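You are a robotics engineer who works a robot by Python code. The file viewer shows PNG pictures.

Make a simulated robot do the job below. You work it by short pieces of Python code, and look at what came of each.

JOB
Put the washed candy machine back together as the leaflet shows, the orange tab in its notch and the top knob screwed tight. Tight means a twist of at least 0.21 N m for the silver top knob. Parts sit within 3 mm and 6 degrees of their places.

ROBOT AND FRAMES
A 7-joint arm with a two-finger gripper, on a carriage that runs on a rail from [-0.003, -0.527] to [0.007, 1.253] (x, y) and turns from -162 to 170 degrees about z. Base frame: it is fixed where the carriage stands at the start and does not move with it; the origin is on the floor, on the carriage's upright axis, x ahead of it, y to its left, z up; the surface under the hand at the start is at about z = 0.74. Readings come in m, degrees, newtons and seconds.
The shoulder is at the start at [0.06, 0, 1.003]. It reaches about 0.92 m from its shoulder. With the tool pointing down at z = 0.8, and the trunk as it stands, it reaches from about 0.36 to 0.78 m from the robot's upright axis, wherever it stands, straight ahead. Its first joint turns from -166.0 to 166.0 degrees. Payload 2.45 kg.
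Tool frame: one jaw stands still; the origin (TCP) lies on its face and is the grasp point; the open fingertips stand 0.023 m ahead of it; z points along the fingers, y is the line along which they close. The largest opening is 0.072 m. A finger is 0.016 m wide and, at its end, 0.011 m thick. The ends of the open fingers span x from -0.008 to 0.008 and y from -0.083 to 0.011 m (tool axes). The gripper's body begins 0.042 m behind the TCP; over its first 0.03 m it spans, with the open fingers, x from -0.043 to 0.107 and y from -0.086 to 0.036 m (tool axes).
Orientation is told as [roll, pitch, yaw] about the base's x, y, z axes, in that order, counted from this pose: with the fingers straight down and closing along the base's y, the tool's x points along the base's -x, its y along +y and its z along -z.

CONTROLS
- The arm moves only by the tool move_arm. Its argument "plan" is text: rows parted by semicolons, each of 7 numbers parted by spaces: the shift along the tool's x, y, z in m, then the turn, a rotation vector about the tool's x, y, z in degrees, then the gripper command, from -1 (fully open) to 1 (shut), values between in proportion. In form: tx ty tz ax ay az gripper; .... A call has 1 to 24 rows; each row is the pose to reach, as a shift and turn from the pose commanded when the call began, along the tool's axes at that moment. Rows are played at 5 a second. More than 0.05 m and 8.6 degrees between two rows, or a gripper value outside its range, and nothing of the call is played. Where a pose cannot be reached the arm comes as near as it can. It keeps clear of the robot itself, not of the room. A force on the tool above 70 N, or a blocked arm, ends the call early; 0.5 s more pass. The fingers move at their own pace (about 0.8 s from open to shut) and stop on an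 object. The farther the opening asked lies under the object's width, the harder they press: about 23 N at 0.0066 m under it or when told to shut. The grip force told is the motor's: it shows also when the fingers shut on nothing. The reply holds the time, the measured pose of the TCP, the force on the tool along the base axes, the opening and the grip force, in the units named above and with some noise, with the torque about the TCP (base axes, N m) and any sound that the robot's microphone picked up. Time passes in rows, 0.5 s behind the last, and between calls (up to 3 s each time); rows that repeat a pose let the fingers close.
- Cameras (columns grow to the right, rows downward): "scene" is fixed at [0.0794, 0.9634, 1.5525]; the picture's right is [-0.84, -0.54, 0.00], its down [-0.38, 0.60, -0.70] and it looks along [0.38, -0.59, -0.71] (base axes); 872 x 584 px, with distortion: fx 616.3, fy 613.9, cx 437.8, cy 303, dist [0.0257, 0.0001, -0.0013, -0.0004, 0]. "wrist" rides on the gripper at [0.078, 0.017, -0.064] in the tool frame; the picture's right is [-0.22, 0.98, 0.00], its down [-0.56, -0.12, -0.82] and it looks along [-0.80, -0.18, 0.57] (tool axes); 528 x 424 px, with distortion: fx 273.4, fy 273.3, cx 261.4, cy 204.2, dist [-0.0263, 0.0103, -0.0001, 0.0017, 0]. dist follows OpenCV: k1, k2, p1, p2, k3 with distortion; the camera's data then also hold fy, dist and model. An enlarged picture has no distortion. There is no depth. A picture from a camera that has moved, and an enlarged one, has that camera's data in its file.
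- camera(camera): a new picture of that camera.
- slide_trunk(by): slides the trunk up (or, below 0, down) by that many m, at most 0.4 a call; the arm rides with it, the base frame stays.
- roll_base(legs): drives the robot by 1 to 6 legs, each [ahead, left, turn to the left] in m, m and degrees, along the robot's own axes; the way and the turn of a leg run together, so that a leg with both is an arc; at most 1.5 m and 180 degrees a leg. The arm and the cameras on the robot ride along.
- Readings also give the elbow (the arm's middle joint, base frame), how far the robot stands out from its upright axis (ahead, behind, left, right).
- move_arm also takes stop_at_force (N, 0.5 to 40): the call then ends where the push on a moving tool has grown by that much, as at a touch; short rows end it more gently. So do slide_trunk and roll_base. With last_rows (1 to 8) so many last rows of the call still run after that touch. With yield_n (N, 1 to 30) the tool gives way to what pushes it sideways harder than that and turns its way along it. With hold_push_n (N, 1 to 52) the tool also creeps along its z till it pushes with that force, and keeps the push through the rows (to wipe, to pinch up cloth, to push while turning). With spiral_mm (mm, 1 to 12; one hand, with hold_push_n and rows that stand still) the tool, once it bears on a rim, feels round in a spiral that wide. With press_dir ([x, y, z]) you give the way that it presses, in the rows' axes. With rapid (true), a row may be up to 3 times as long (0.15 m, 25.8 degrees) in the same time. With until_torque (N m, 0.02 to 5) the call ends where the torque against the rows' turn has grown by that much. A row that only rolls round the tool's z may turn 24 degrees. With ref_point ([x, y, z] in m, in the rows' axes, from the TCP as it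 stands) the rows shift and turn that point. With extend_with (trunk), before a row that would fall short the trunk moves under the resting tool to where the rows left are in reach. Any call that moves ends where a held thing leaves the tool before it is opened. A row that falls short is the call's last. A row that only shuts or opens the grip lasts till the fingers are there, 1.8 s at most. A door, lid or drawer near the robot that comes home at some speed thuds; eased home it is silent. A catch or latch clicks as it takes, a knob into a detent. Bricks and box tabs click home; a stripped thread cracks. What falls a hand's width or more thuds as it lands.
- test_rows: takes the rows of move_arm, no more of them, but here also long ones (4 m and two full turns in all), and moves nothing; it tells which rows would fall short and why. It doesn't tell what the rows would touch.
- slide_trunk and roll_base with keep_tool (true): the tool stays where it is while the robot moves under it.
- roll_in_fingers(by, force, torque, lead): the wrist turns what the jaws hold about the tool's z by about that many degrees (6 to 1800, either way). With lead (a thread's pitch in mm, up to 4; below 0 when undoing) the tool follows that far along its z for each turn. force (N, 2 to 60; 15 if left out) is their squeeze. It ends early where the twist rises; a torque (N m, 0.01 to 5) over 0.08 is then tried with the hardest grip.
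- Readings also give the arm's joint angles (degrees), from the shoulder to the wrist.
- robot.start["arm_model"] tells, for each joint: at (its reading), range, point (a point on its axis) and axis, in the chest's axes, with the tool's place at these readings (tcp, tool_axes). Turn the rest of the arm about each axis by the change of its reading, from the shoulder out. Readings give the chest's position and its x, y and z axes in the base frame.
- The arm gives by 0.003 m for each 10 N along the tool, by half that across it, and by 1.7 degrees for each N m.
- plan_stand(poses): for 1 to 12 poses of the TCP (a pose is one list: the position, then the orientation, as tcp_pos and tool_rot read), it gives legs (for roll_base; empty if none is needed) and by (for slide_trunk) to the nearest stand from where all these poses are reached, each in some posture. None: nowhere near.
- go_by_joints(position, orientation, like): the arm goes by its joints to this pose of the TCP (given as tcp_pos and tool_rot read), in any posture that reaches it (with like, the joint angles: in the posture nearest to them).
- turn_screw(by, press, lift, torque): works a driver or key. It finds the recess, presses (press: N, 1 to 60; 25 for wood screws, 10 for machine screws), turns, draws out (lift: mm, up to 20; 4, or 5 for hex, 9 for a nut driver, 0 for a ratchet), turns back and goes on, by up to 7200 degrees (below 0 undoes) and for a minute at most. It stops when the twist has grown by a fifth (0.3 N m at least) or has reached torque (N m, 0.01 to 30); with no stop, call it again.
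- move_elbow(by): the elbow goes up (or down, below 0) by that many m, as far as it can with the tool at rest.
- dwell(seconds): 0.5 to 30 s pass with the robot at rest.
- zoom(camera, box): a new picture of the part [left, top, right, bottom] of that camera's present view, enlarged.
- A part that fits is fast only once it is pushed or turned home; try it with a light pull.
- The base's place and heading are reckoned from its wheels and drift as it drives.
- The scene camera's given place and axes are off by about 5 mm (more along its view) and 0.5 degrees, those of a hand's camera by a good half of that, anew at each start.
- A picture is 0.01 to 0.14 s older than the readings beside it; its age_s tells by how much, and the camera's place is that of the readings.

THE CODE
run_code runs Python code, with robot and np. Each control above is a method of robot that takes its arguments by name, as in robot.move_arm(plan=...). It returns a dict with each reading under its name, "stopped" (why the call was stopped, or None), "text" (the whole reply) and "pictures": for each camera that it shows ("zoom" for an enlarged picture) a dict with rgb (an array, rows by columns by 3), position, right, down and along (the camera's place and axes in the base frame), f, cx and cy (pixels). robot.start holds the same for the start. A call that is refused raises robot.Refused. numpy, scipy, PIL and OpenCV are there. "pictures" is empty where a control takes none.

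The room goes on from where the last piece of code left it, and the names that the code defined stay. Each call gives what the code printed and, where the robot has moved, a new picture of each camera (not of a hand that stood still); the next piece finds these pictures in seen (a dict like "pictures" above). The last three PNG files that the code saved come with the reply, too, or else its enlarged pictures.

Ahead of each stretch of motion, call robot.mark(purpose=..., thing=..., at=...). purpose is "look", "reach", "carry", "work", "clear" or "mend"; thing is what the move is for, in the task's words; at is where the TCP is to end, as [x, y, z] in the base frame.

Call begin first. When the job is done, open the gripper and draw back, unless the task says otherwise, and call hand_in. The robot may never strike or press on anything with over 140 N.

Request:
begin()

```text
The code runs in /workdir/runs/start0.
time: 0.0
tcp_pos: [0.3206, 0.0694, 1.0607]
tool_rot: [0.0, 0.0, 0.0]
wrist_force: [-1.1, -0.8, 0.4]
wrist_torque: [-0.01, 0.01, 0.01]
width: 0.0722
gripper_force: 0.1
joint angles: [5.6, -7.2, 18.5, 134.3, -13.7, 61.6, -5.6]
elbow: [0.0457, 0.015, 1.4115]
trunk travel left (down, up): [-0.486, 0.104]
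robot x, y, heading: [0.0004, 0.0018, -0.1]
stands out: [0.377, 0.228, 1.464, 0.737]
chest position: [0.0001, -0.0013, 1.0017]
chest axes: [[1.0, 0.0, 0.0], [0.0, 1.0, 0.0], [0.0, 0.0, 1.0]]
at 0 s; pictures: scene, wrist
```

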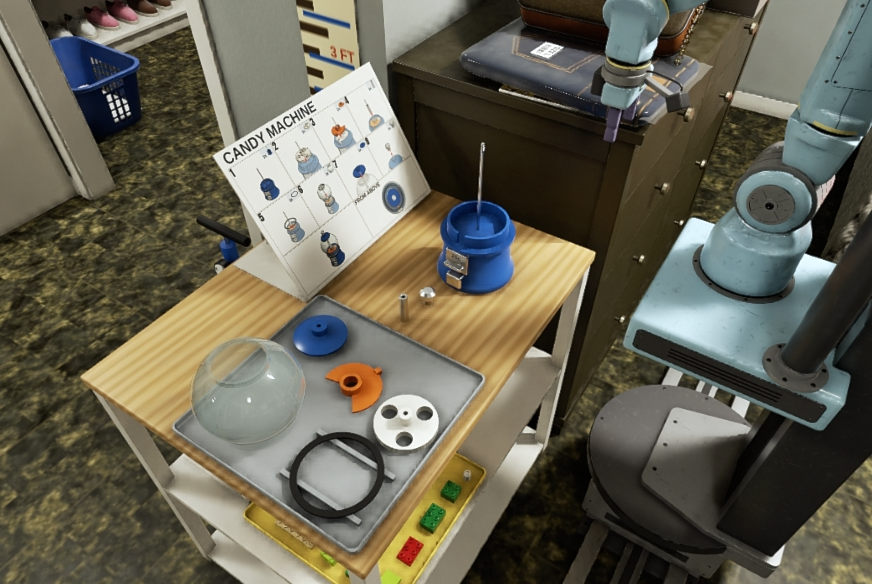

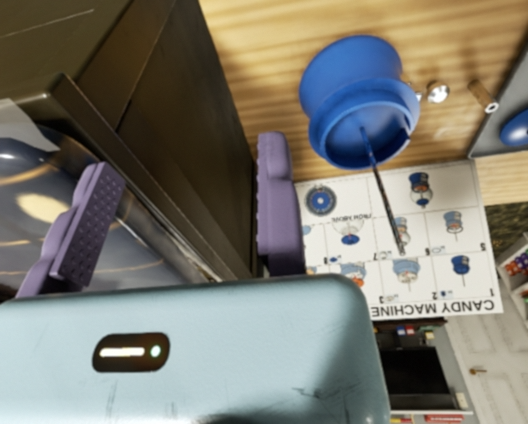

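```python
import os, json
from PIL import Image
print(robot.start.keys())
print(robot.start['arm_model'])
for k,v in robot.start['pictures'].items():
    print(k,{a:b for a,b in v.items() if a!='rgb'})
z1=robot.zoom(camera='scene',box=[205,55,445,305])
z2=robot.zoom(camera='scene',box=[215,110,335,220])
z3=robot.zoom(camera='scene',box=[300,70,420,180])
print(z1['text'], {a:b for a,b in z1['pictures']['zoom'].items() if a!='rgb'}, z1['pictures']['zoom']['rgb'].shape)
```

```text
dict_keys(['stopped', 'text', 'time', 'tcp_pos', 'tool_rot', 'wrist_force', 'wrist_torque', 'width', 'gripper_force', 'joint angles', 'elbow', 'trunk travel left (down, up)', 'robot x, y, heading', 'stands out', 'chest position', 'chest axes', 'pictures', 'arm_model'])
{'at': [5.57, -7.25, 18.45, 134.27, -13.73, 61.61, -5.6], 'range': [[-164.0, 164.0], [-84.0, 118.0], [-147.0, 147.0], [2.0, 147.0], [-164.0, 164.0], [-164.0, 164.0], [-172.0, 172.0]], 'point': [[0.06, 0.0, -0.1684], [0.06, 0.0, 0.0], [0.0447, 0.0015, 0.1208], [0.0461, 0.0135, 0.4072], [0.1494, 0.0356, 0.3747], [0.3214, 0.069, 0.2409], [0.3214, 0.069, 0.1709]], 'axis': [[0.0, 0.0, -1.0], [0.0971, 0.9953, 0.0], [-0.1255, 0.0123, 0.992], [-0.2205, 0.9746, -0.0399], [0.7802, 0.1516, -0.6068], [0.0844, 0.8617, -0.5003], [-0.0002, -0.0002, -1.0]], 'slides': [False, False, False, False, False, False, False], 'tcp': [0.3213, 0.069, 0.0593], 'tool_axes': [[-1.0, 0.0001, 0.0002], [0.0001, 1.0, -0.0002], [-0.0002, -0.0002, -1.0]]}
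scene {'position': array([0.0794, 0.9634, 1.5525]), 'right': array([-0.8431, -0.5378,  0.    ]), 'down': array([-0.3827,  0.6001, -0.7025]), 'along': array([ 0.3777, -0.5922, -0.7117]), 'f': 616.3, 'cx': 437.8, 'cy': 303.0, 'fy': 613.9, 'dist': array([ 0.0257,  0.0001, -0.0013, -0.0004,  0.    ]), 'model': 'radial', 'age_s': 0.106}
wrist {'position': array([0.2443, 0.087 , 1.126 ]), 'right': array([2.176e-01, 9.760e-01, 6.000e-04]), 'down': array([ 0.5594, -0.1253,  0.8194]), 'along': array([ 0.7998, -0.1779, -0.5732]), 'f': 273.4, 'cx': 261.4, 'cy': 204.2, 'fy': 273.3, 'dist': array([-0.0263,  0.0103, -0.0001,  0.0017,  0.    ]), 'model': 'radial', 'age_s': 0.089}
2.34 times; it has an f, cx and cy of its own {'position': array([0.0794, 0.9634, 1.5525]), 'right': array([-0.8431, -0.5378,  0.    ]), 'down': array([-0.3827,  0.6001, -0.7025]), 'along': array([ 0.3777, -0.5922, -0.7117]), 'f': 1440.2, 'cx': 698.5, 'cy': 578.5, 'age_s': 0.106} (583, 872, 3)
at 0 s; pictures: 002_zoom.png, 003_zoom.png, 004_zoom.png
```

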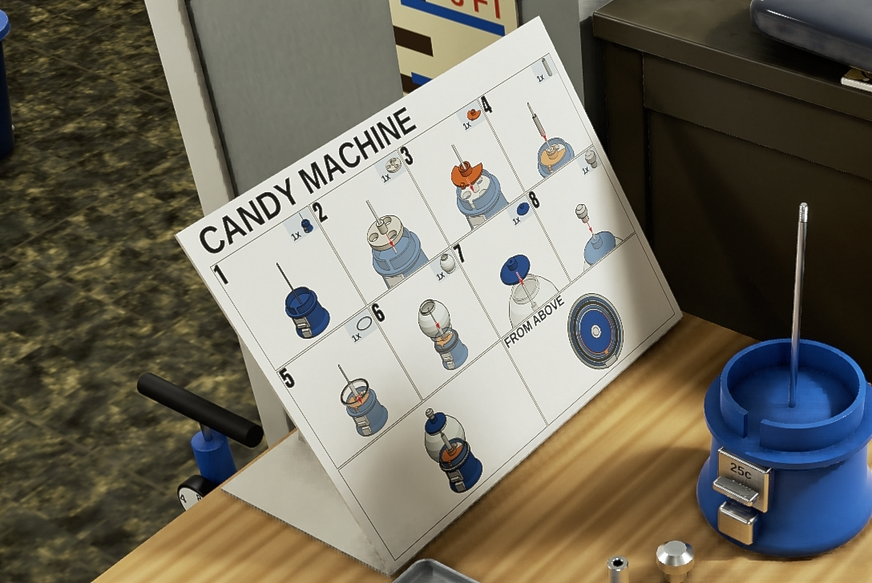

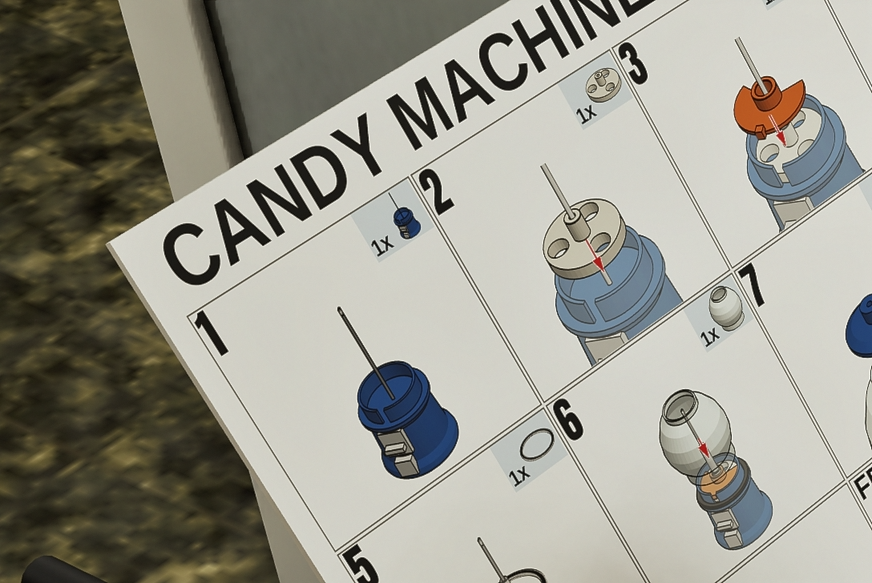

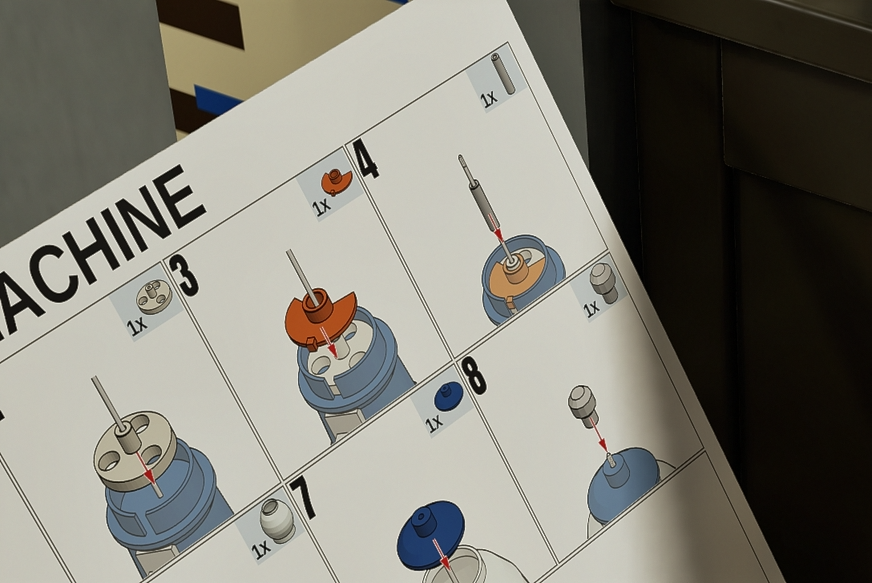

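```python
z1=robot.zoom(camera='scene',box=[260,165,385,275])
z2=robot.zoom(camera='scene',box=[330,130,430,225])
z3=robot.zoom(camera='wrist',box=[295,160,505,320])
```

```text
at 0 s; pictures: 005_zoom.png, 006_zoom.png, 007_zoom.png
```

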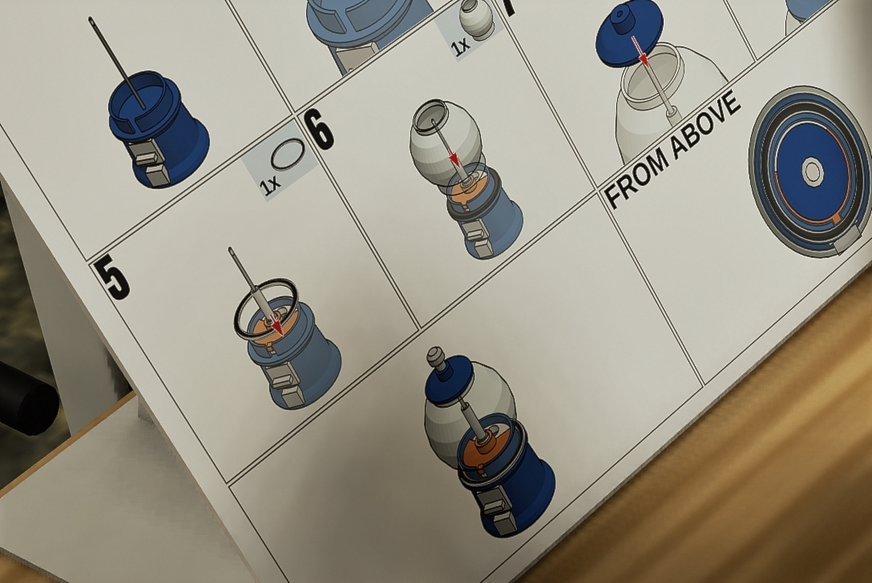

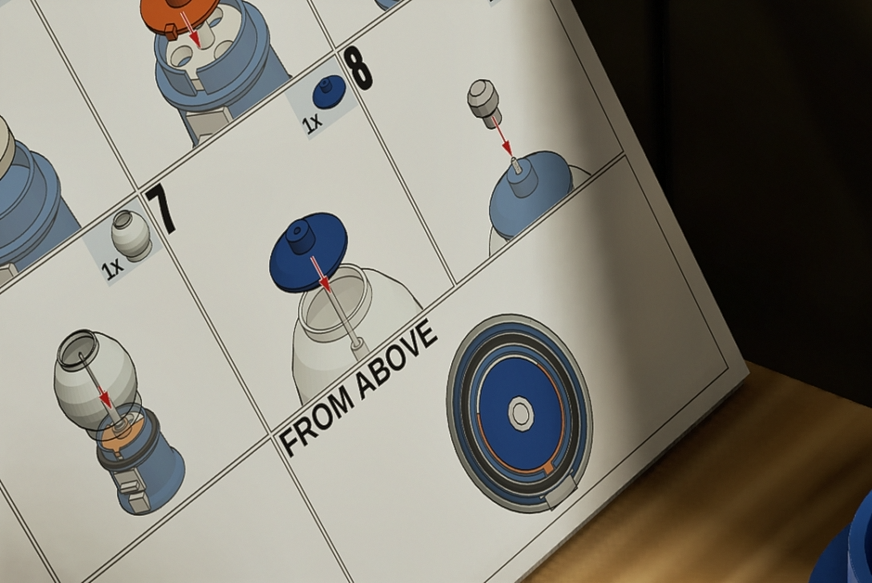

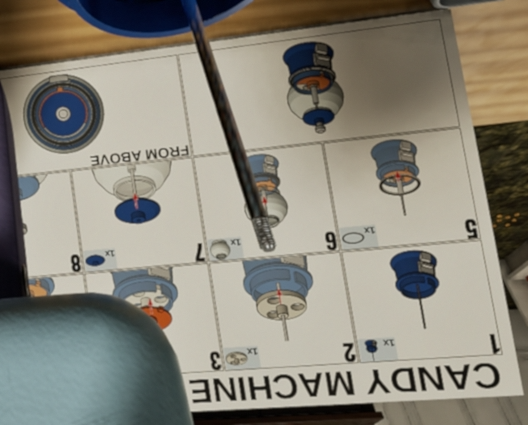

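```python
Z={}
Z['base']=robot.zoom(camera='scene',box=[390,135,560,305])['pictures']['zoom']
Z['tray']=robot.zoom(camera='scene',box=[165,285,495,560])['pictures']['zoom']
Z['wbase']=robot.zoom(camera='wrist',box=[290,20,528,260])['pictures']['zoom']
```

```text
at 0 s; pictures: 008_zoom.png, 009_zoom.png, 010_zoom.png
```

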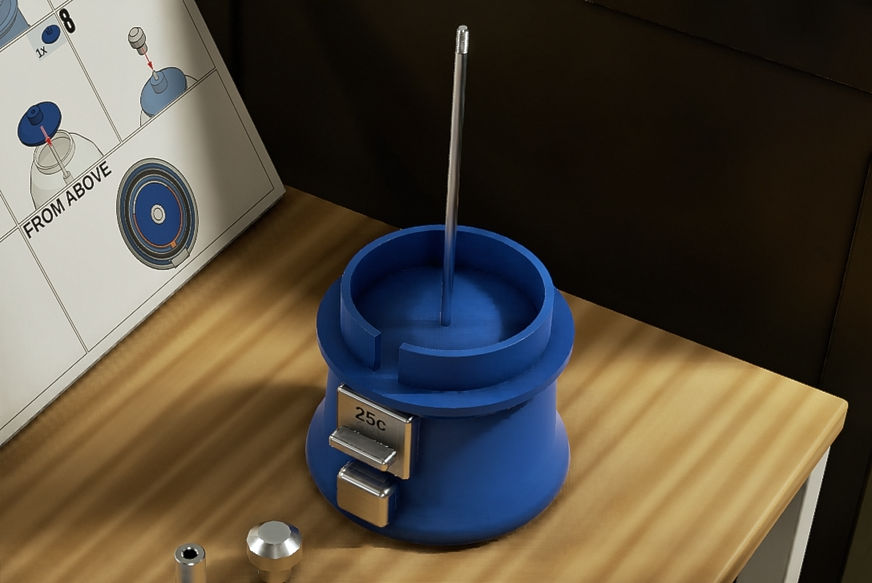

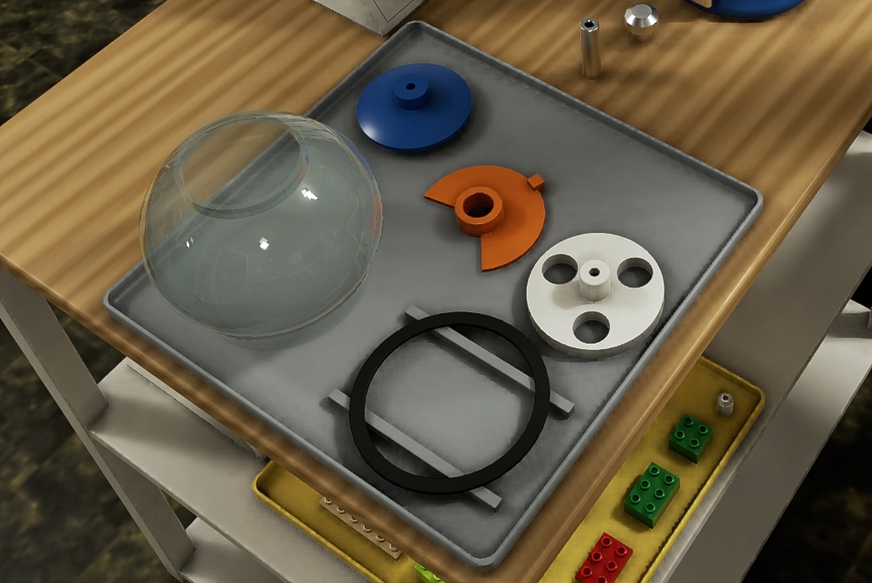

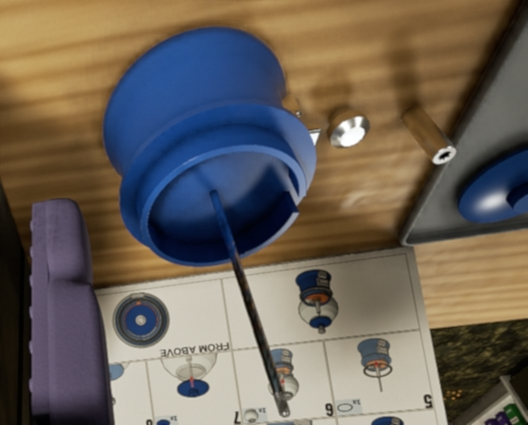

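```python
import cv2
from scipy.spatial.transform import Rotation as Rot
from scipy.optimize import least_squares
def camR(c): 
    R=np.array([c['right'],c['down'],c['along']],float)
    u,s,vt=np.linalg.svd(R); return u@vt
def Kd(c):
    K=np.array([[c['f'],0,c['cx']],[0,c.get('fy',c['f']),c['cy']],[0,0,1.]])
    d=np.array(c.get('dist',np.zeros(5)),float)
    return K,d
def proj(c,P):
    P=np.atleast_2d(np.array(P,float))
    Q=(P-c['position'])@camR(c).T
    K,d=Kd(c)
    uv,_=cv2.projectPoints(Q,np.zeros(3),np.zeros(3),K,d)
    return uv.reshape(-1,2)
def ray(c,uv):
    K,d=Kd(c)
    p=cv2.undistortPoints(np.array(uv,float).reshape(-1,1,2),K,d).reshape(-1,2)
    v=np.c_[p,np.ones(len(p))]@camR(c)
    return v/np.linalg.norm(v,axis=1,keepdims=True)
def onz(c,uv,z):
    v=ray(c,uv); t=(z-c['position'][2])/v[:,2]
    return (c['position']+v*t[:,None]).squeeze()
def tri(obs):
    A=np.zeros((3,3));b=np.zeros(3)
    for c,uv in obs:
        v=ray(c,uv)[0];M=np.eye(3)-np.outer(v,v);A+=M;b+=M@c['position']
    P=np.linalg.solve(A,b)
    res=[np.linalg.norm(np.cross(P-c['position'],ray(c,uv)[0])) for c,uv in obs]
    return P,np.array(res)
def zoom(cam,cx,cy,k=6):
    W,H=(872,584) if cam=='scene' else (528,424)
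    w,h=W/k,H/k
    l=min(max(cx-w/2,0),W-w);t=min(max(cy-h/2,0),H-h)
    return robot.zoom(camera=cam,box=[int(round(l)),int(round(t)),int(round(l+w)),int(round(t+h))])['pictures']['zoom']
np.set_printoptions(precision=4,suppress=True,linewidth=150)
Z['wheel']=zoom('scene',405,422)
Z['orange']=zoom('scene',355,385)
Z['lid']=zoom('scene',322,335)
S0=robot.start['pictures']['scene'];W0=robot.start['pictures']['wrist']
print('rod top',tri([(Z['base'],(462,28)),(Z['wbase'],(284,412))]))
print('rod bottom',tri([(Z['base'],(445,323)),(Z['wbase'],(213,192))]))
print('knob top',tri([(Z['base'],(274,532)),(Z['wbase'],(350,132))]))
print('sleeve top',tri([(Z['base'],(190,553)),(Z['wbase'],(444,155))]))
```

```text
rod top (array([0.5018, 0.1647, 1.0166]), array([0.0013, 0.0013]))
rod bottom (array([0.5024, 0.1648, 0.8369]), array([0.0017, 0.0017]))
knob top (array([0.5298, 0.2907, 0.7656]), array([0.0007, 0.0007]))
sleeve top (array([0.5415, 0.352 , 0.7966]), array([0.001, 0.001]))
at 0 s; pictures: 011_zoom.png, 012_zoom.png, 013_zoom.png
```

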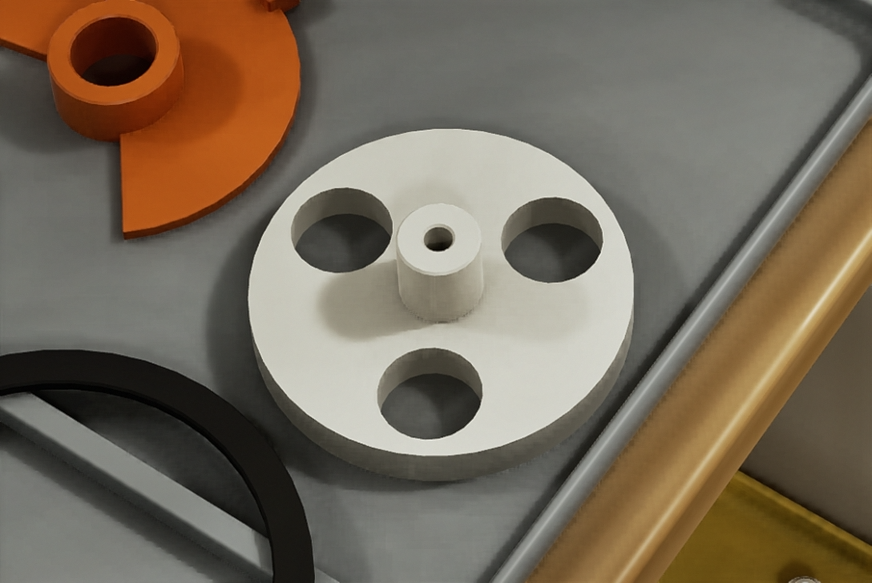

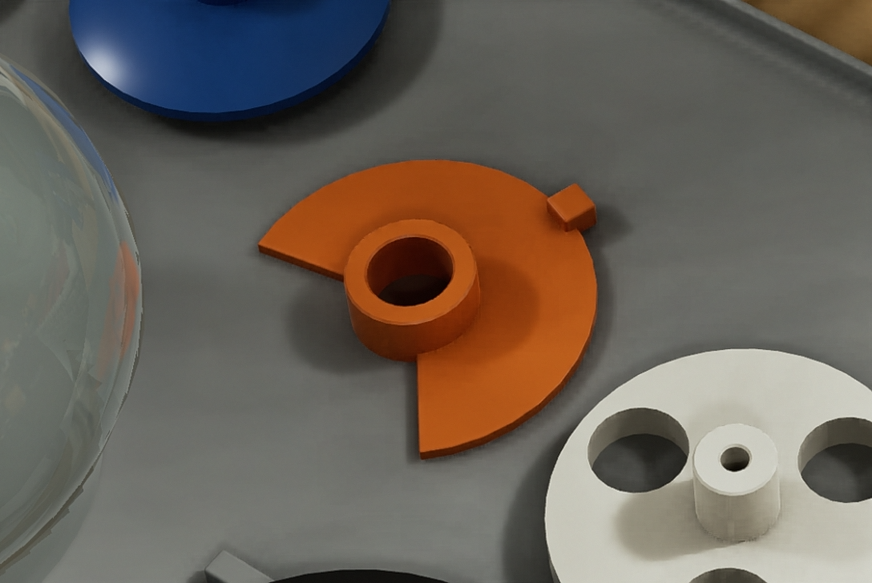

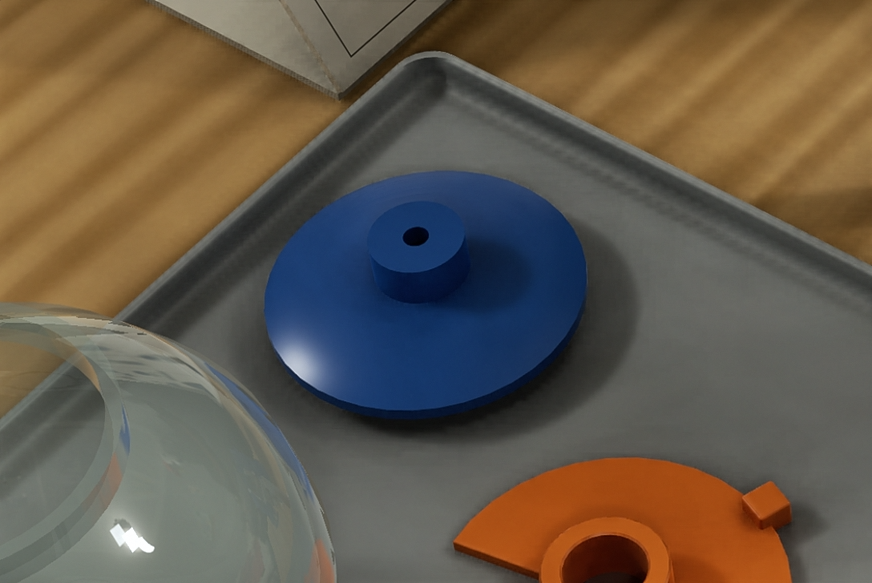

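```python
Z['globe']=zoom('scene',248,392,4.5)
Z['ring']=zoom('scene',336,476,5)
Z['knob']=zoom('scene',420,300,6)
```

```text
at 0 s; pictures: 014_zoom.png, 015_zoom.png, 016_zoom.png
```

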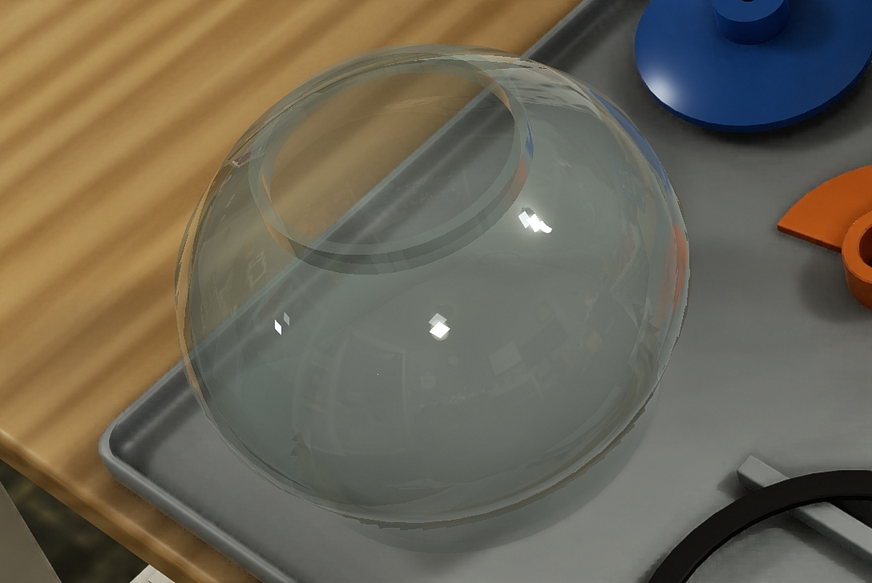

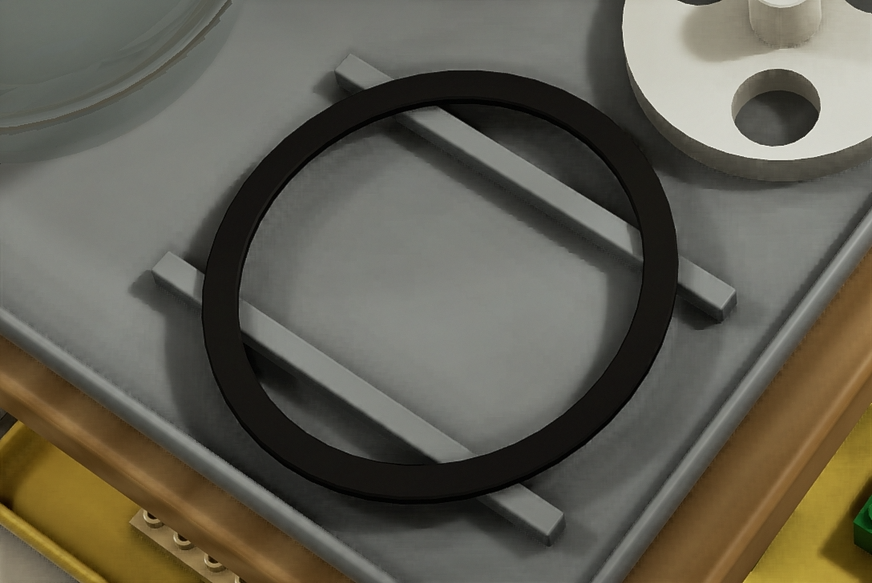

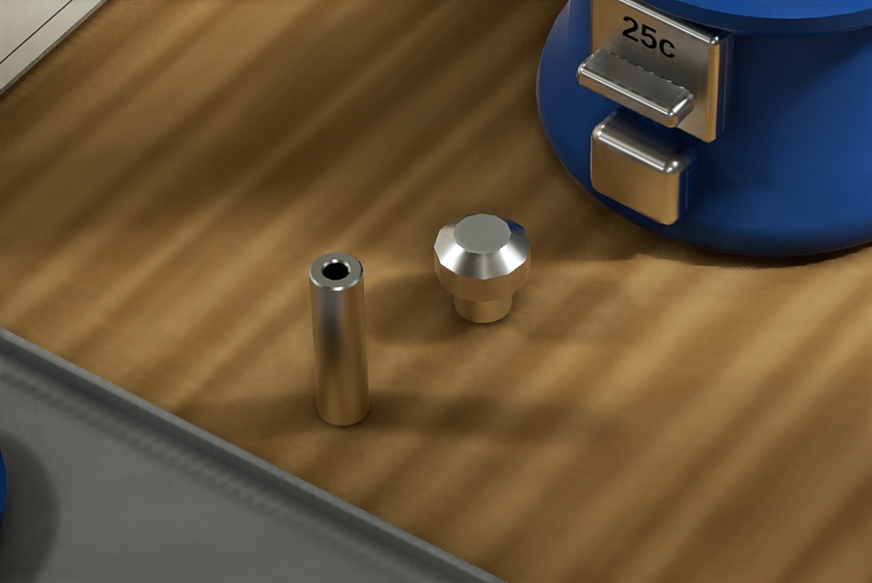

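```python
from scipy.ndimage import map_coordinates, gaussian_filter
def circ(P):
    P=np.atleast_2d(P)
    A=np.c_[2*P[:,0],2*P[:,1],np.ones(len(P))];b=(P[:,:2]**2).sum(1)
    s=np.linalg.lstsq(A,b,rcond=None)[0];r=np.sqrt(s[2]+s[0]**2+s[1]**2)
    return s[:2],r
def cpts(cxy,r,z,a=None):
    if a is None:a=np.linspace(0,360,120,endpoint=False)
    a=np.radians(a);return np.c_[cxy[0]+r*np.cos(a),cxy[1]+r*np.sin(a),np.full(len(a),z)]
def edges(c,cxy,r,z,a=None,w=4,sig=0.8,minS=2.0):
    if a is None:a=np.linspace(0,360,120,endpoint=False)
    im=gaussian_filter(c['rgb'].astype(float),(sig,sig,0))
    p=proj(c,cpts(cxy,r,z,a));t=proj(c,cpts(cxy,r,z,a+0.5))-p
    t/=np.linalg.norm(t,axis=1,keepdims=True);n=np.c_[-t[:,1],t[:,0]]
    s=np.arange(-w,w+.01,0.25);out=[]
    for pi,ni in zip(p,n):
        q=pi+s[:,None]*ni
        if q.min()<1 or q[:,0].max()>im.shape[1]-2 or q[:,1].max()>im.shape[0]-2: continue
        v=np.stack([map_coordinates(im[...,k],[q[:,1],q[:,0]],order=3 if False else 1) for k in range(3)],1)
        v=gaussian_filter(v,(2,0),mode='nearest')
        g=np.linalg.norm(np.gradient(v,0.25,axis=0),axis=1);i=g.argmax()
        if 0<i<len(s)-1 and g[i]>minS:
            d=0.5*(g[i-1]-g[i+1])/(g[i-1]-2*g[i]+g[i+1]);out.append(pi+(s[i]+0.25*d)*ni)
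    return np.array(out)
def fitc(c,uv0,z,a=None,w=4,it=3,init=None,minS=2.0):
    cxy,r=circ(onz(c,uv0,z)) if init is None else init
    for k in range(it):
        e=edges(c,cxy,r,z,a,w if k==0 else min(w,3),minS=minS)
        P=onz(c,e,z)
        s=least_squares(lambda x:np.hypot(P[:,0]-x[0],P[:,1]-x[1])-x[2],[*cxy,r],loss='cauchy',f_scale=0.00015)
        cxy,r=s.x[:2],s.x[2]
    ok=abs(s.fun)<0.0004
    return dict(c=cxy,r=r,z=z,e=e[ok],rms=np.sqrt(np.mean(s.fun[ok]**2)),n=ok.sum())
def pf(n,f): print(f"{n:14s} c={f['c']} d={2000*f['r']:.2f}mm z={f['z']:.4f} rms={f['rms']*1000:.2f} n={f['n']}")
def draw(c,items,name,k=1,crop=None):
    im=c['rgb'].copy()
    o=np.zeros(2)
    if crop is not None: im=im[crop[1]:crop[3],crop[0]:crop[2]];o=np.array(crop[:2])
    im=cv2.resize(im,None,fx=k,fy=k,interpolation=cv2.INTER_CUBIC)
    cols=[(255,0,0),(0,255,0),(255,255,0),(255,0,255),(0,255,255),(255,128,0)]
    for i,P in enumerate(items):
        P=np.atleast_2d(P)
        uv=proj(c,P) if P.shape[1]==3 else P
        for u in uv:
            u=(u-o+0.5)*k-0.5
            if np.all(np.abs(u)<1e4): cv2.circle(im,(int(round(u[0]*16)),int(round(u[1]*16))),16,cols[i%6],-1,cv2.LINE_AA,4)
    Image.fromarray(im).save(name)
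F={}
F['wheel_top']=fitc(Z['wheel'],[(249,295),(445,129),(633,285),(440,455)],0.756)
F['wheel_hub']=fitc(Z['wheel'],[(397,240),(440,203),(481,238),(440,275)],0.780)
F['wheel_hole']=fitc(Z['wheel'],[(424,238),(439,225),(454,238),(439,252)],0.780)
F['or_hub']=fitc(Z['orange'],[(344,275),(412,219),(477,268),(410,324)],0.763)
F['or_hole']=fitc(Z['orange'],[(366,273),(412,236),(454,268),(408,306)],0.763)
F['lid_hub']=fitc(Z['lid'],[(367,240),(416,201),(465,234),(414,272)],0.773)
F['lid_hole']=fitc(Z['lid'],[(402,237),(416,227),(429,236),(415,246)],0.773)
F['lid_rim']=fitc(Z['lid'],[(265,305),(440,171),(587,275),(410,411)],0.752)
F['ring_out']=fitc(Z['ring'],[(203,305),(470,70),(678,260),(420,499)],0.755)
F['ring_in']=fitc(Z['ring'],[(240,300),(465,99),(643,260),(420,464)],0.755)
F['sleeve']=fitc(Z['knob'],[(310,272),(336,253),(363,270),(336,291)],0.7966)
F['col_out']=fitc(Z['base'],[(340,290),(445,225),(553,292),(450,356)],0.862)
for k,v in F.items():pf(k,v)
print(circ(onz(Z['globe'],[(250,180),(420,50),(531,135),(360,256)],0.86)))
print(onz(Z['knob'],[(343,406),(483,303)],0.74))
print('table',onz(S0,[(81,378),(595,252),(437,190),(365,577)],0.74))
print('tray',onz(S0,[(173,428),(322,295),(486,378),(355,553)],0.75))
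```

```text
wheel_top      c=[0.4067 0.5409] d=99.07mm z=0.7560 rms=0.06 n=120
wheel_hub      c=[0.4052 0.5422] d=21.16mm z=0.7800 rms=0.16 n=110
wheel_hole     c=[0.4054 0.5425] d=7.33mm z=0.7800 rms=0.03 n=120
or_hub         c=[0.5206 0.5306] d=35.45mm z=0.7630 rms=0.12 n=113
or_hole        c=[0.5206 0.5306] d=23.18mm z=0.7630 rms=0.05 n=119
lid_hub        c=[0.6356 0.4707] d=27.99mm z=0.7730 rms=0.06 n=120
lid_hole       c=[0.6356 0.4707] d=7.42mm z=0.7730 rms=0.02 n=120
lid_rim        c=[0.6351 0.4712] d=93.72mm z=0.7520 rms=0.09 n=120
ring_out       c=[0.4406 0.6643] d=134.70mm z=0.7550 rms=0.11 n=94
ring_in        c=[0.44   0.6649] d=113.48mm z=0.7550 rms=0.19 n=111
sleeve         c=[0.54   0.3535] d=15.83mm z=0.7966 rms=0.11 n=99
col_out        c=[0.4997 0.1679] d=113.56mm z=0.8620 rms=0.16 n=102
(array([0.6264, 0.6402]), np.float64(0.04352960452887122))
[[0.5393 0.3546 0.74  ]
 [0.5275 0.2947 0.74  ]]
table [[ 0.91    0.7485  0.74  ]
 [ 0.3215 -0.0049  0.74  ]
 [ 0.7058 -0.0153  0.74  ]
 [ 0.3227  0.7554  0.74  ]]
tray [[0.6998 0.7371 0.75  ]
 [0.6972 0.3933 0.75  ]
 [0.3461 0.3989 0.75  ]
 [0.3492 0.7407 0.75  ]]
at 0 s; pictures: none, as the robot has not moved
```

```python
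Z['grip']=zoom('scene',640,75,3.8)
Z['basetop']=zoom('scene',478,228,6)
Z['rod']=zoom('scene',481,180,6)
```

```text
at 0 s; pictures: 017_zoom.png, 018_zoom.png, 019_zoom.png
```

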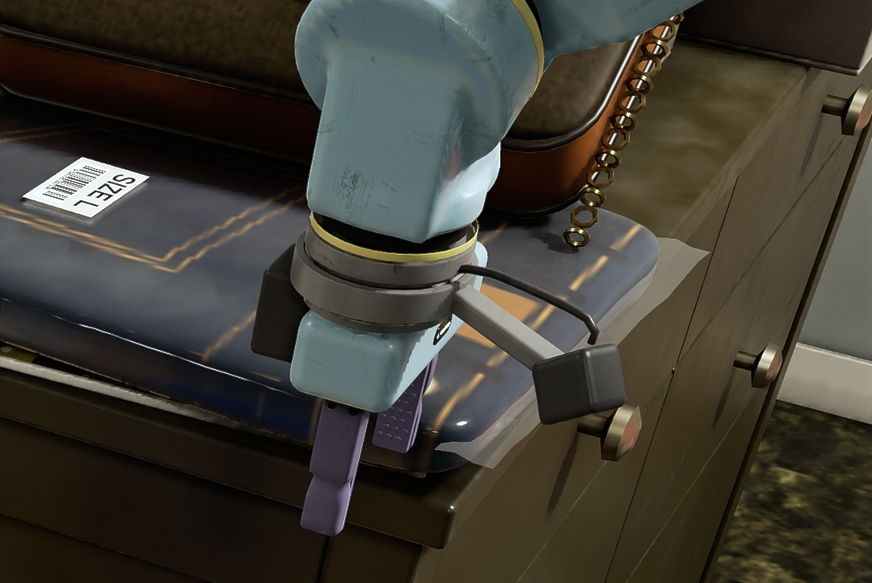

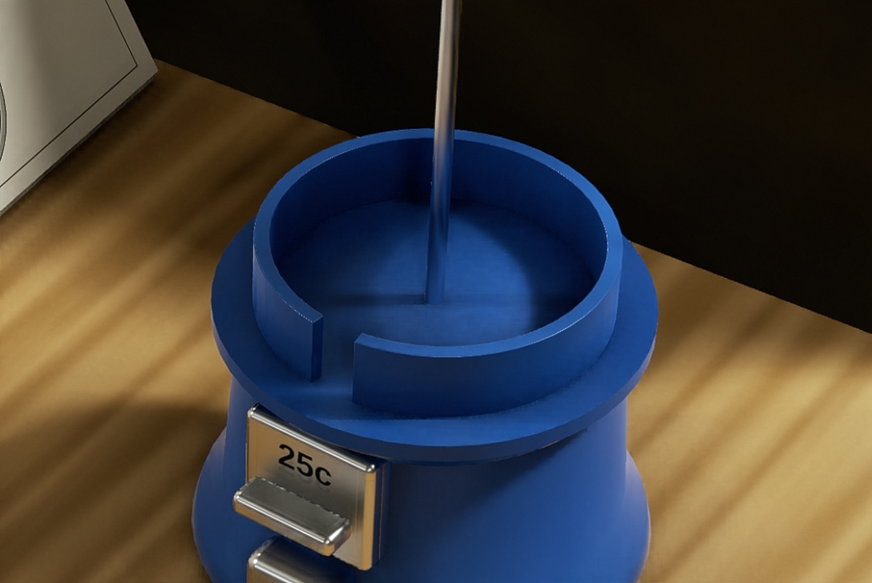

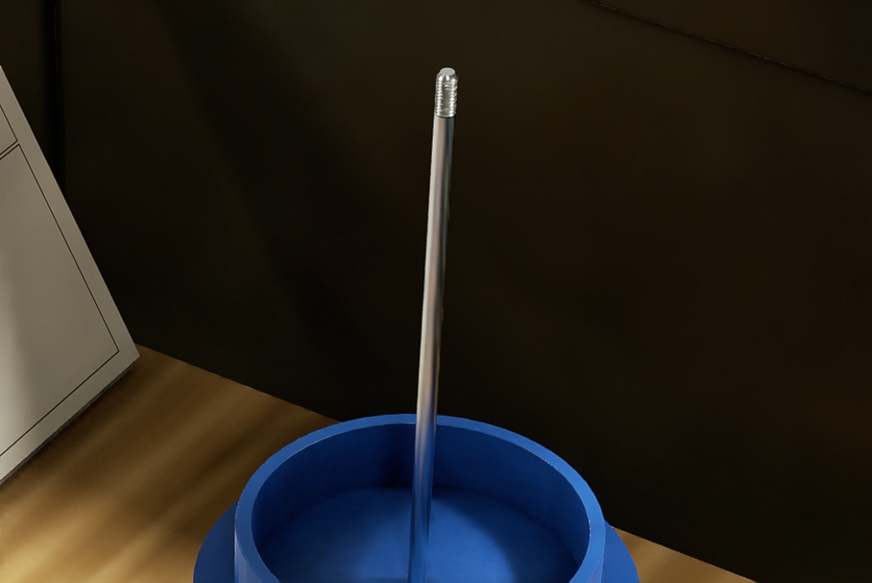

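```python
R0=np.diag([-1.,1,-1])
def rpy2R(rpy): return Rot.from_euler('xyz',rpy,degrees=True).as_matrix()@R0
def R2rpy(R): return Rot.from_matrix(R@R0.T).as_euler('xyz',degrees=True)
p0=np.array(robot.start['tcp_pos'])
def T2B(P,p=p0,R=R0): return np.atleast_2d(P)@R.T+p
def box(x,y,z,n=12):
    out=[]
    for t in np.linspace(0,1,n):
        for a in (0,1):
            for b in (0,1):
                out+= [[x[0]+t*(x[1]-x[0]),y[a],z[b]],[x[a],y[0]+t*(y[1]-y[0]),z[b]],[x[a],y[b],z[0]+t*(z[1]-z[0])]]
    return np.array(out)
g=Z['grip']
draw(g,[T2B(box((-.008,.008),(0,.011),(-.042,.023))),T2B(box((-.043,.107),(-.086,.036),(-.072,-.042),30)),T2B(box((-.008,.008),(-.083,-.072),(-.042,.023))),T2B([[0.078,0.017,-0.064]]),T2B(cpts((0,0),0.036,-0.1116))],'o1.png',k=1.5)
def ony(c,uv,y):
    v=ray(c,uv); t=(y-c['position'][1])/v[:,1]
    return (c['position']+v*t[:,None]).squeeze()
print((ony(g,[(291,385),(378,412),(302,525),(338,535)],p0[1]+0.036)-p0)@R0)
print((ony(g,[(302,525),(338,535)],p0[1]+0.011)-p0)@R0)
b=Z['basetop']
F['col_out']=fitc(b,[(253,240),(440,128),(622,245),(450,357)],0.862)
F['col_in']=fitc(b,[(270,240),(440,139),(607,245),(450,345)],0.862)
F['flange']=fitc(b,[(211,300),(658,300),(450,449),(280,405)],0.837)
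for k in ['col_out','col_in','flange']:pf(k,F[k])
print(onz(b,[(313,321),(322,313),(354,342),(360,333)],0.862))
print(onz(b,[(312,380),(353,402),(436,299)],0.837))
```

```text
[[-0.0172  0.036  -0.0453]
 [ 0.0189  0.036  -0.0442]
 [-0.0011  0.036   0.0115]
 [ 0.0143  0.036   0.0112]]
[[-0.0082  0.011   0.0262]
 [ 0.0077  0.011   0.0258]]
col_out        c=[0.4995 0.1681] d=113.31mm z=0.8620 rms=0.15 n=108
col_in         c=[0.4995 0.168 ] d=103.29mm z=0.8620 rms=0.09 n=114
flange         c=[0.5003 0.1666] d=138.98mm z=0.8370 rms=0.11 n=83
[[0.5109 0.2228 0.862 ]
 [0.5105 0.2181 0.862 ]
 [0.4955 0.2247 0.862 ]
 [0.4961 0.2201 0.862 ]]
[[0.512  0.2204 0.837 ]
 [0.4962 0.2226 0.837 ]
 [0.4998 0.1661 0.837 ]]
at 0 s; pictures: o1.png
```

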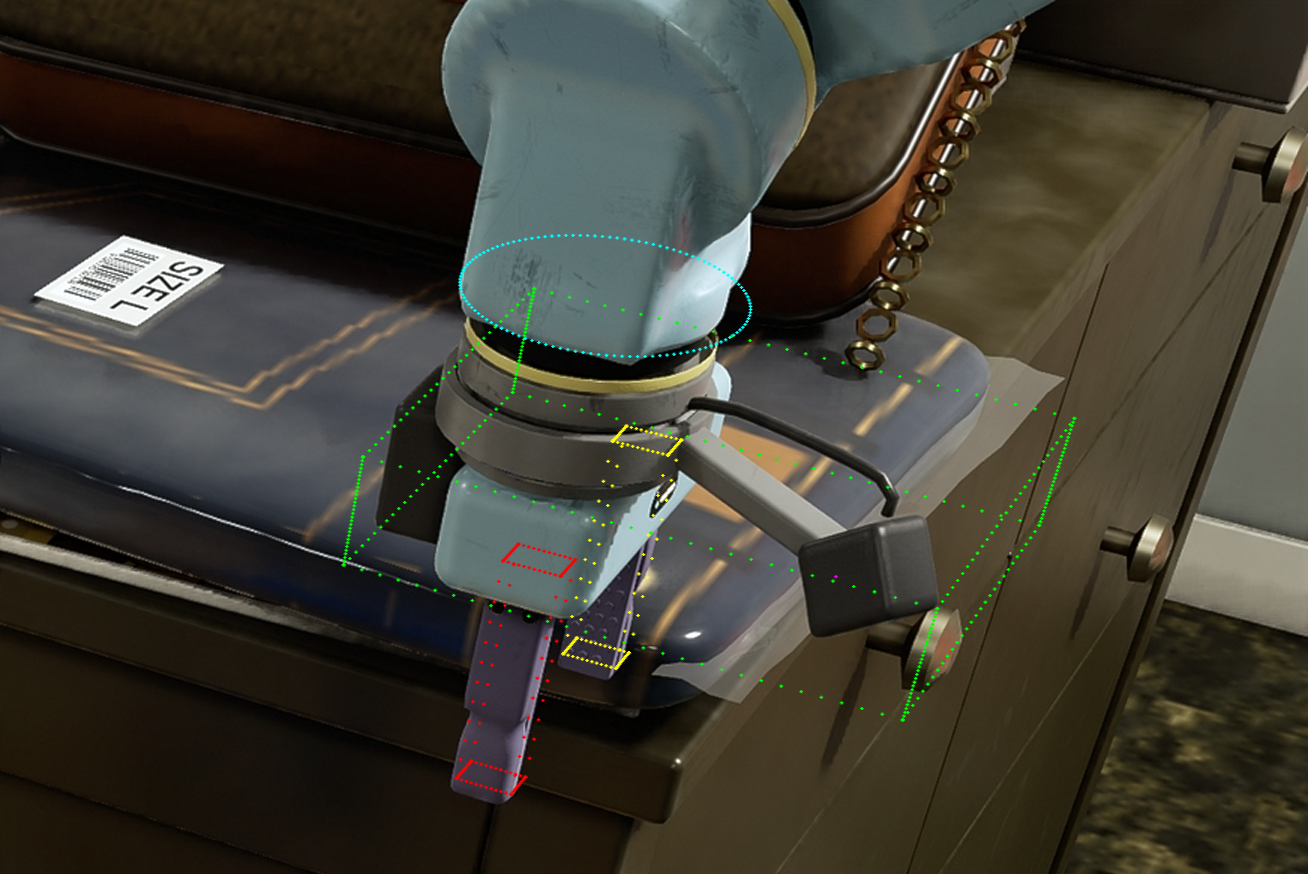

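```python
for i in range(3):
    r=robot.camera(camera='wrist'); print(r.keys(), r['text']); c=r['pictures']['wrist']; print(c['position'].tolist(),c['right'].tolist(),c['along'].tolist())
def zoomP(cam,P,k=6):
    c=robot.camera(camera=cam)['pictures'][cam] if cam=='wrist' else S0
    u=proj(c,P)[0]
    return zoom(cam,u[0],u[1],k)
Z['w0_sleeve']=zoomP('wrist',[0.535,0.325,0.785],4)
Z['w0_rodtop']=zoomP('wrist',[0.5018,0.1647,1.0],6)
Z['w0_base']=zoomP('wrist',[0.5018,0.1647,0.85],3.5)
poses=[[0.406,0.552,0.775,0,35,0],[0.5,0.177,1.08,0,35,0],[0.5,0.177,0.87,0,35,0],[0.63,0.68,0.88,0,0,0],[0.5,0.21,1.2,0,0,0],[0.635,0.485,0.78,0,0,0],[0.44,0.72,0.775,0,0,0],[0.54,0.36,0.79,0,35,0]]
print(robot.plan_stand(poses=poses))
print('tab',onz(Z['orange'],[(547,198),(575,183),(596,205),(566,222)],0.751))
print('dresser',tri([(S0,(638,140)),(W0,(65,75))]))
```

```text
dict_keys(['stopped', 'text', 'taken', 'pictures']) taken
[0.2443, 0.087, 1.126] [0.2176, 0.976, 0.0006] [0.7998, -0.1779, -0.5732]
dict_keys(['stopped', 'text', 'taken', 'pictures']) taken
[0.2443, 0.087, 1.126] [0.2176, 0.976, 0.0006] [0.7998, -0.1779, -0.5732]
dict_keys(['stopped', 'text', 'taken', 'pictures']) taken
[0.2443, 0.087, 1.126] [0.2176, 0.976, 0.0006] [0.7998, -0.1779, -0.5732]
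{'stopped': None, 'text': 'legs: [[0.0021, 0.3694, 0.0]]\nby: 0.0', 'legs': [[0.0021, 0.3694, 0.0]], 'by': 0.0, 'pictures': {}}
tab [[0.5108 0.4834 0.751 ]
 [0.5074 0.4749 0.751 ]
 [0.4978 0.4781 0.751 ]
 [0.5013 0.4873 0.751 ]]
dresser (array([ 0.301 , -0.0367,  0.9826]), array([0.0015, 0.0015]))
at 0 s; pictures: scene, wrist, 024_zoom.png, 026_zoom.png, 028_zoom.png
```

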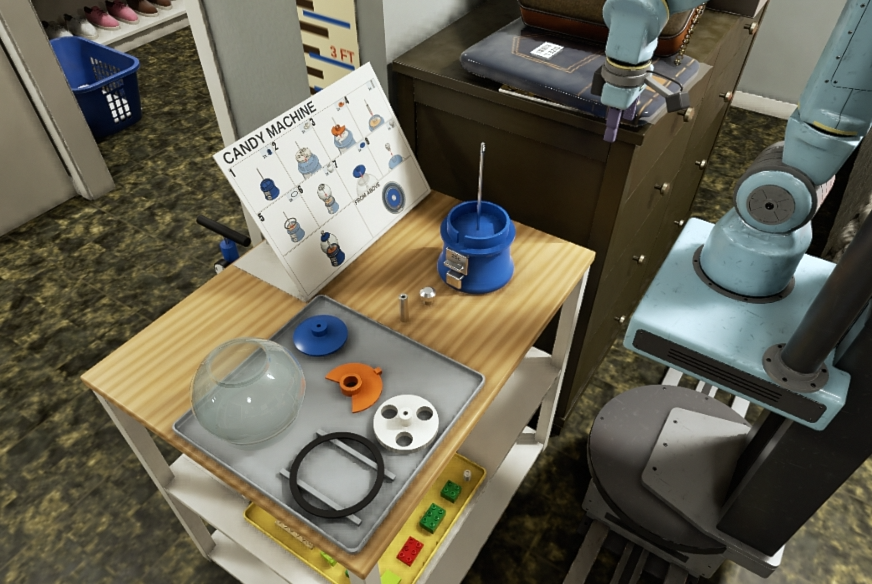

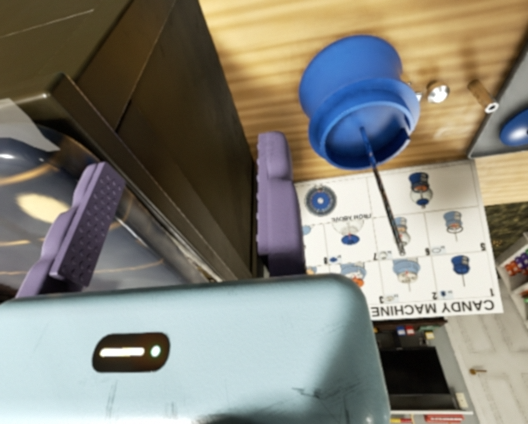

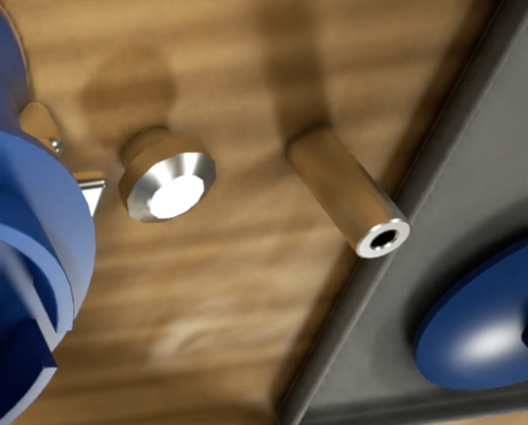

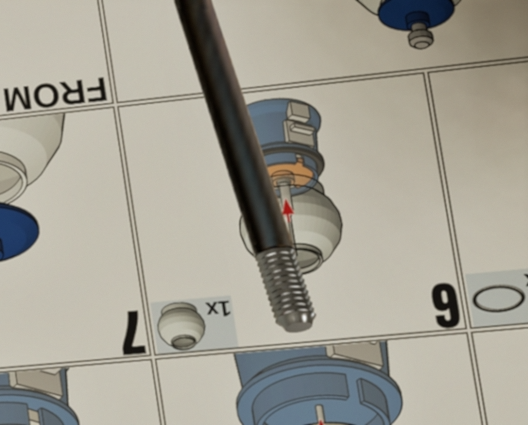

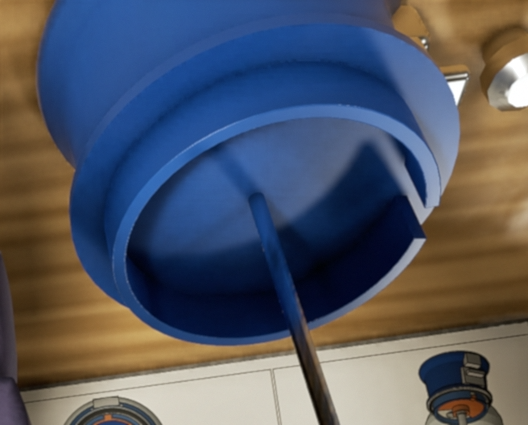

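```python
AM=robot.start['arm_model']
q0=np.array(AM['at']);AP=np.array(AM['point']);AA=np.array(AM['axis']);AA/=np.linalg.norm(AA,axis=1,keepdims=True);QR=np.array(AM['range'])
def fk(q,chest):
    R=np.eye(3);t=np.zeros(3);pts=[];axs=[]
    for i in range(7):
        pts.append(R@AP[i]+t+chest);axs.append(R@AA[i])
        Ri=Rot.from_rotvec(AA[i]*np.radians(q[i]-q0[i])).as_matrix()
        t=t+R@(AP[i]-Ri@AP[i]);R=R@Ri
    return R@np.array(AM['tcp'])+t+chest,R@np.array(AM['tool_axes']).T,np.array(pts),np.array(axs)
def ik_path(q,chest,p1,R1,n=30):
    q=np.array(q,float);pa,Ra,_,_=fk(q,chest);rv=Rot.from_matrix(R1@Ra.T).as_rotvec()
    for s in np.linspace(0,1,n+1)[1:]:
        pt=pa+s*(p1-pa);Rt=Rot.from_rotvec(rv*s).as_matrix()@Ra
        for k in range(8):
            p,R,pts,axs=fk(q,chest)
            e=np.r_[pt-p,0.3*Rot.from_matrix(Rt@R.T).as_rotvec()]
            J=np.vstack([np.cross(axs,p-pts).T,0.3*axs.T])
            q=np.clip(q+np.degrees(J.T@np.linalg.solve(J@J.T+1e-5*np.eye(6),e)),QR[:,0],QR[:,1])
    return q,np.linalg.norm(e),np.linalg.svd(J)[1][-1],pts
def rows_from(pc,Rc,poses):
    out=[]
    for p,R,g in poses:
        d=Rc.T@(np.array(p)-pc);rv=Rot.from_matrix(Rc.T@R).as_rotvec(degrees=True)
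        out.append(' '.join(f'{x:.5f}' for x in d)+' '+' '.join(f'{x:.3f}' for x in rv)+f' {g:.4f}')
    return '; '.join(out)
def OR(yaw,tilt=0): return rpy2R([0,tilt,yaw])
ch=np.array([0.002,0.37,1.0017])
q=q0.copy()
seq=[('wheel',(0.41,0.545,0.78),-45,35),('over',(0.5,0.17,1.07),-45,35),('down',(0.5,0.17,0.875),-45,35),('mid',(0.5,0.35,0.97),50,35),('orange',(0.52,0.53,0.77),140,35),('mid',(0.5,0.35,1.05),50,35),('over',(0.5,0.17,1.07),-26,35),('down',(0.5,0.17,0.875),-26,35),('sleeve',(0.54,0.353,0.79),-45,35),('ring',(0.44,0.72,0.77),0,0),('globe',(0.63,0.68,0.88),0,0),('gover',(0.5,0.2,1.2),0,0)]
for n,p,y,t in seq:
    q,e,s,pts=ik_path(q,ch,np.array(p),OR(y,t));print(n,q.round(0),round(e,4),round(s,3),pts[3].round(2),pts[5].round(2))
print(robot.test_rows(plan=rows_from(p0,R0,[(np.array(p)-[0,0.37,0],OR(y,t),-1) for n,p,y,t in seq[:9]]))['text'])
```

```text
wheel [  3.  51.  21. 119.  14.  38.  26.] 0.0 0.119 [0.4  0.37 1.23] [0.48 0.47 0.93]
over [ 37.  36.  15.  77. -39. 124. -21.] 0.0 0.086 [0.28 0.22 1.31] [0.57 0.1  1.22]
down [ 36.  50.  13.  88. -25.  90.  -8.] 0.0 0.111 [0.34 0.18 1.23] [0.57 0.1  1.02]
mid [ 11.  35.  25. 102. -63.  95. -48.] 0.0 0.121 [0.32 0.34 1.31] [0.57 0.43 1.12]
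orange [ -12.   54.   25.  118. -114.   61.  -39.] 0.0 0.103 [0.4  0.46 1.21] [0.44 0.6  0.92]
mid [  9.  28.  23.  97. -64. 107. -61.] 0.0 0.112 [0.29 0.35 1.34] [0.57 0.43 1.2 ]
over [ 29.  36.   6.  76. -48. 129. -42.] 0.0 0.08 [0.3  0.24 1.31] [0.59 0.12 1.22]
down [ 28.  50.   6.  87. -31.  94. -24.] 0.0 0.108 [0.36 0.21 1.23] [0.59 0.12 1.02]
sleeve [15. 57.  9. 93. -5. 71.  7.] 0.0 0.117 [0.41 0.28 1.19] [0.61 0.28 0.94]
ring [-42.  51.   0. 103.  -8.  30.  36.] 0.0 0.121 [0.31 0.6  1.23] [0.44 0.72 0.95]
globe [-28.  55.   1.  68. -19.  67.  11.] 0.0 0.09 [0.37 0.54 1.2 ] [0.63 0.68 1.06]
gover [ 16.  15.  -7.  82. -29. 100. -54.] 0.0 0.102 [0.2  0.33 1.38] [0.5  0.2  1.38]
every row is in reach
at 0 s; pictures: scene, wrist
```

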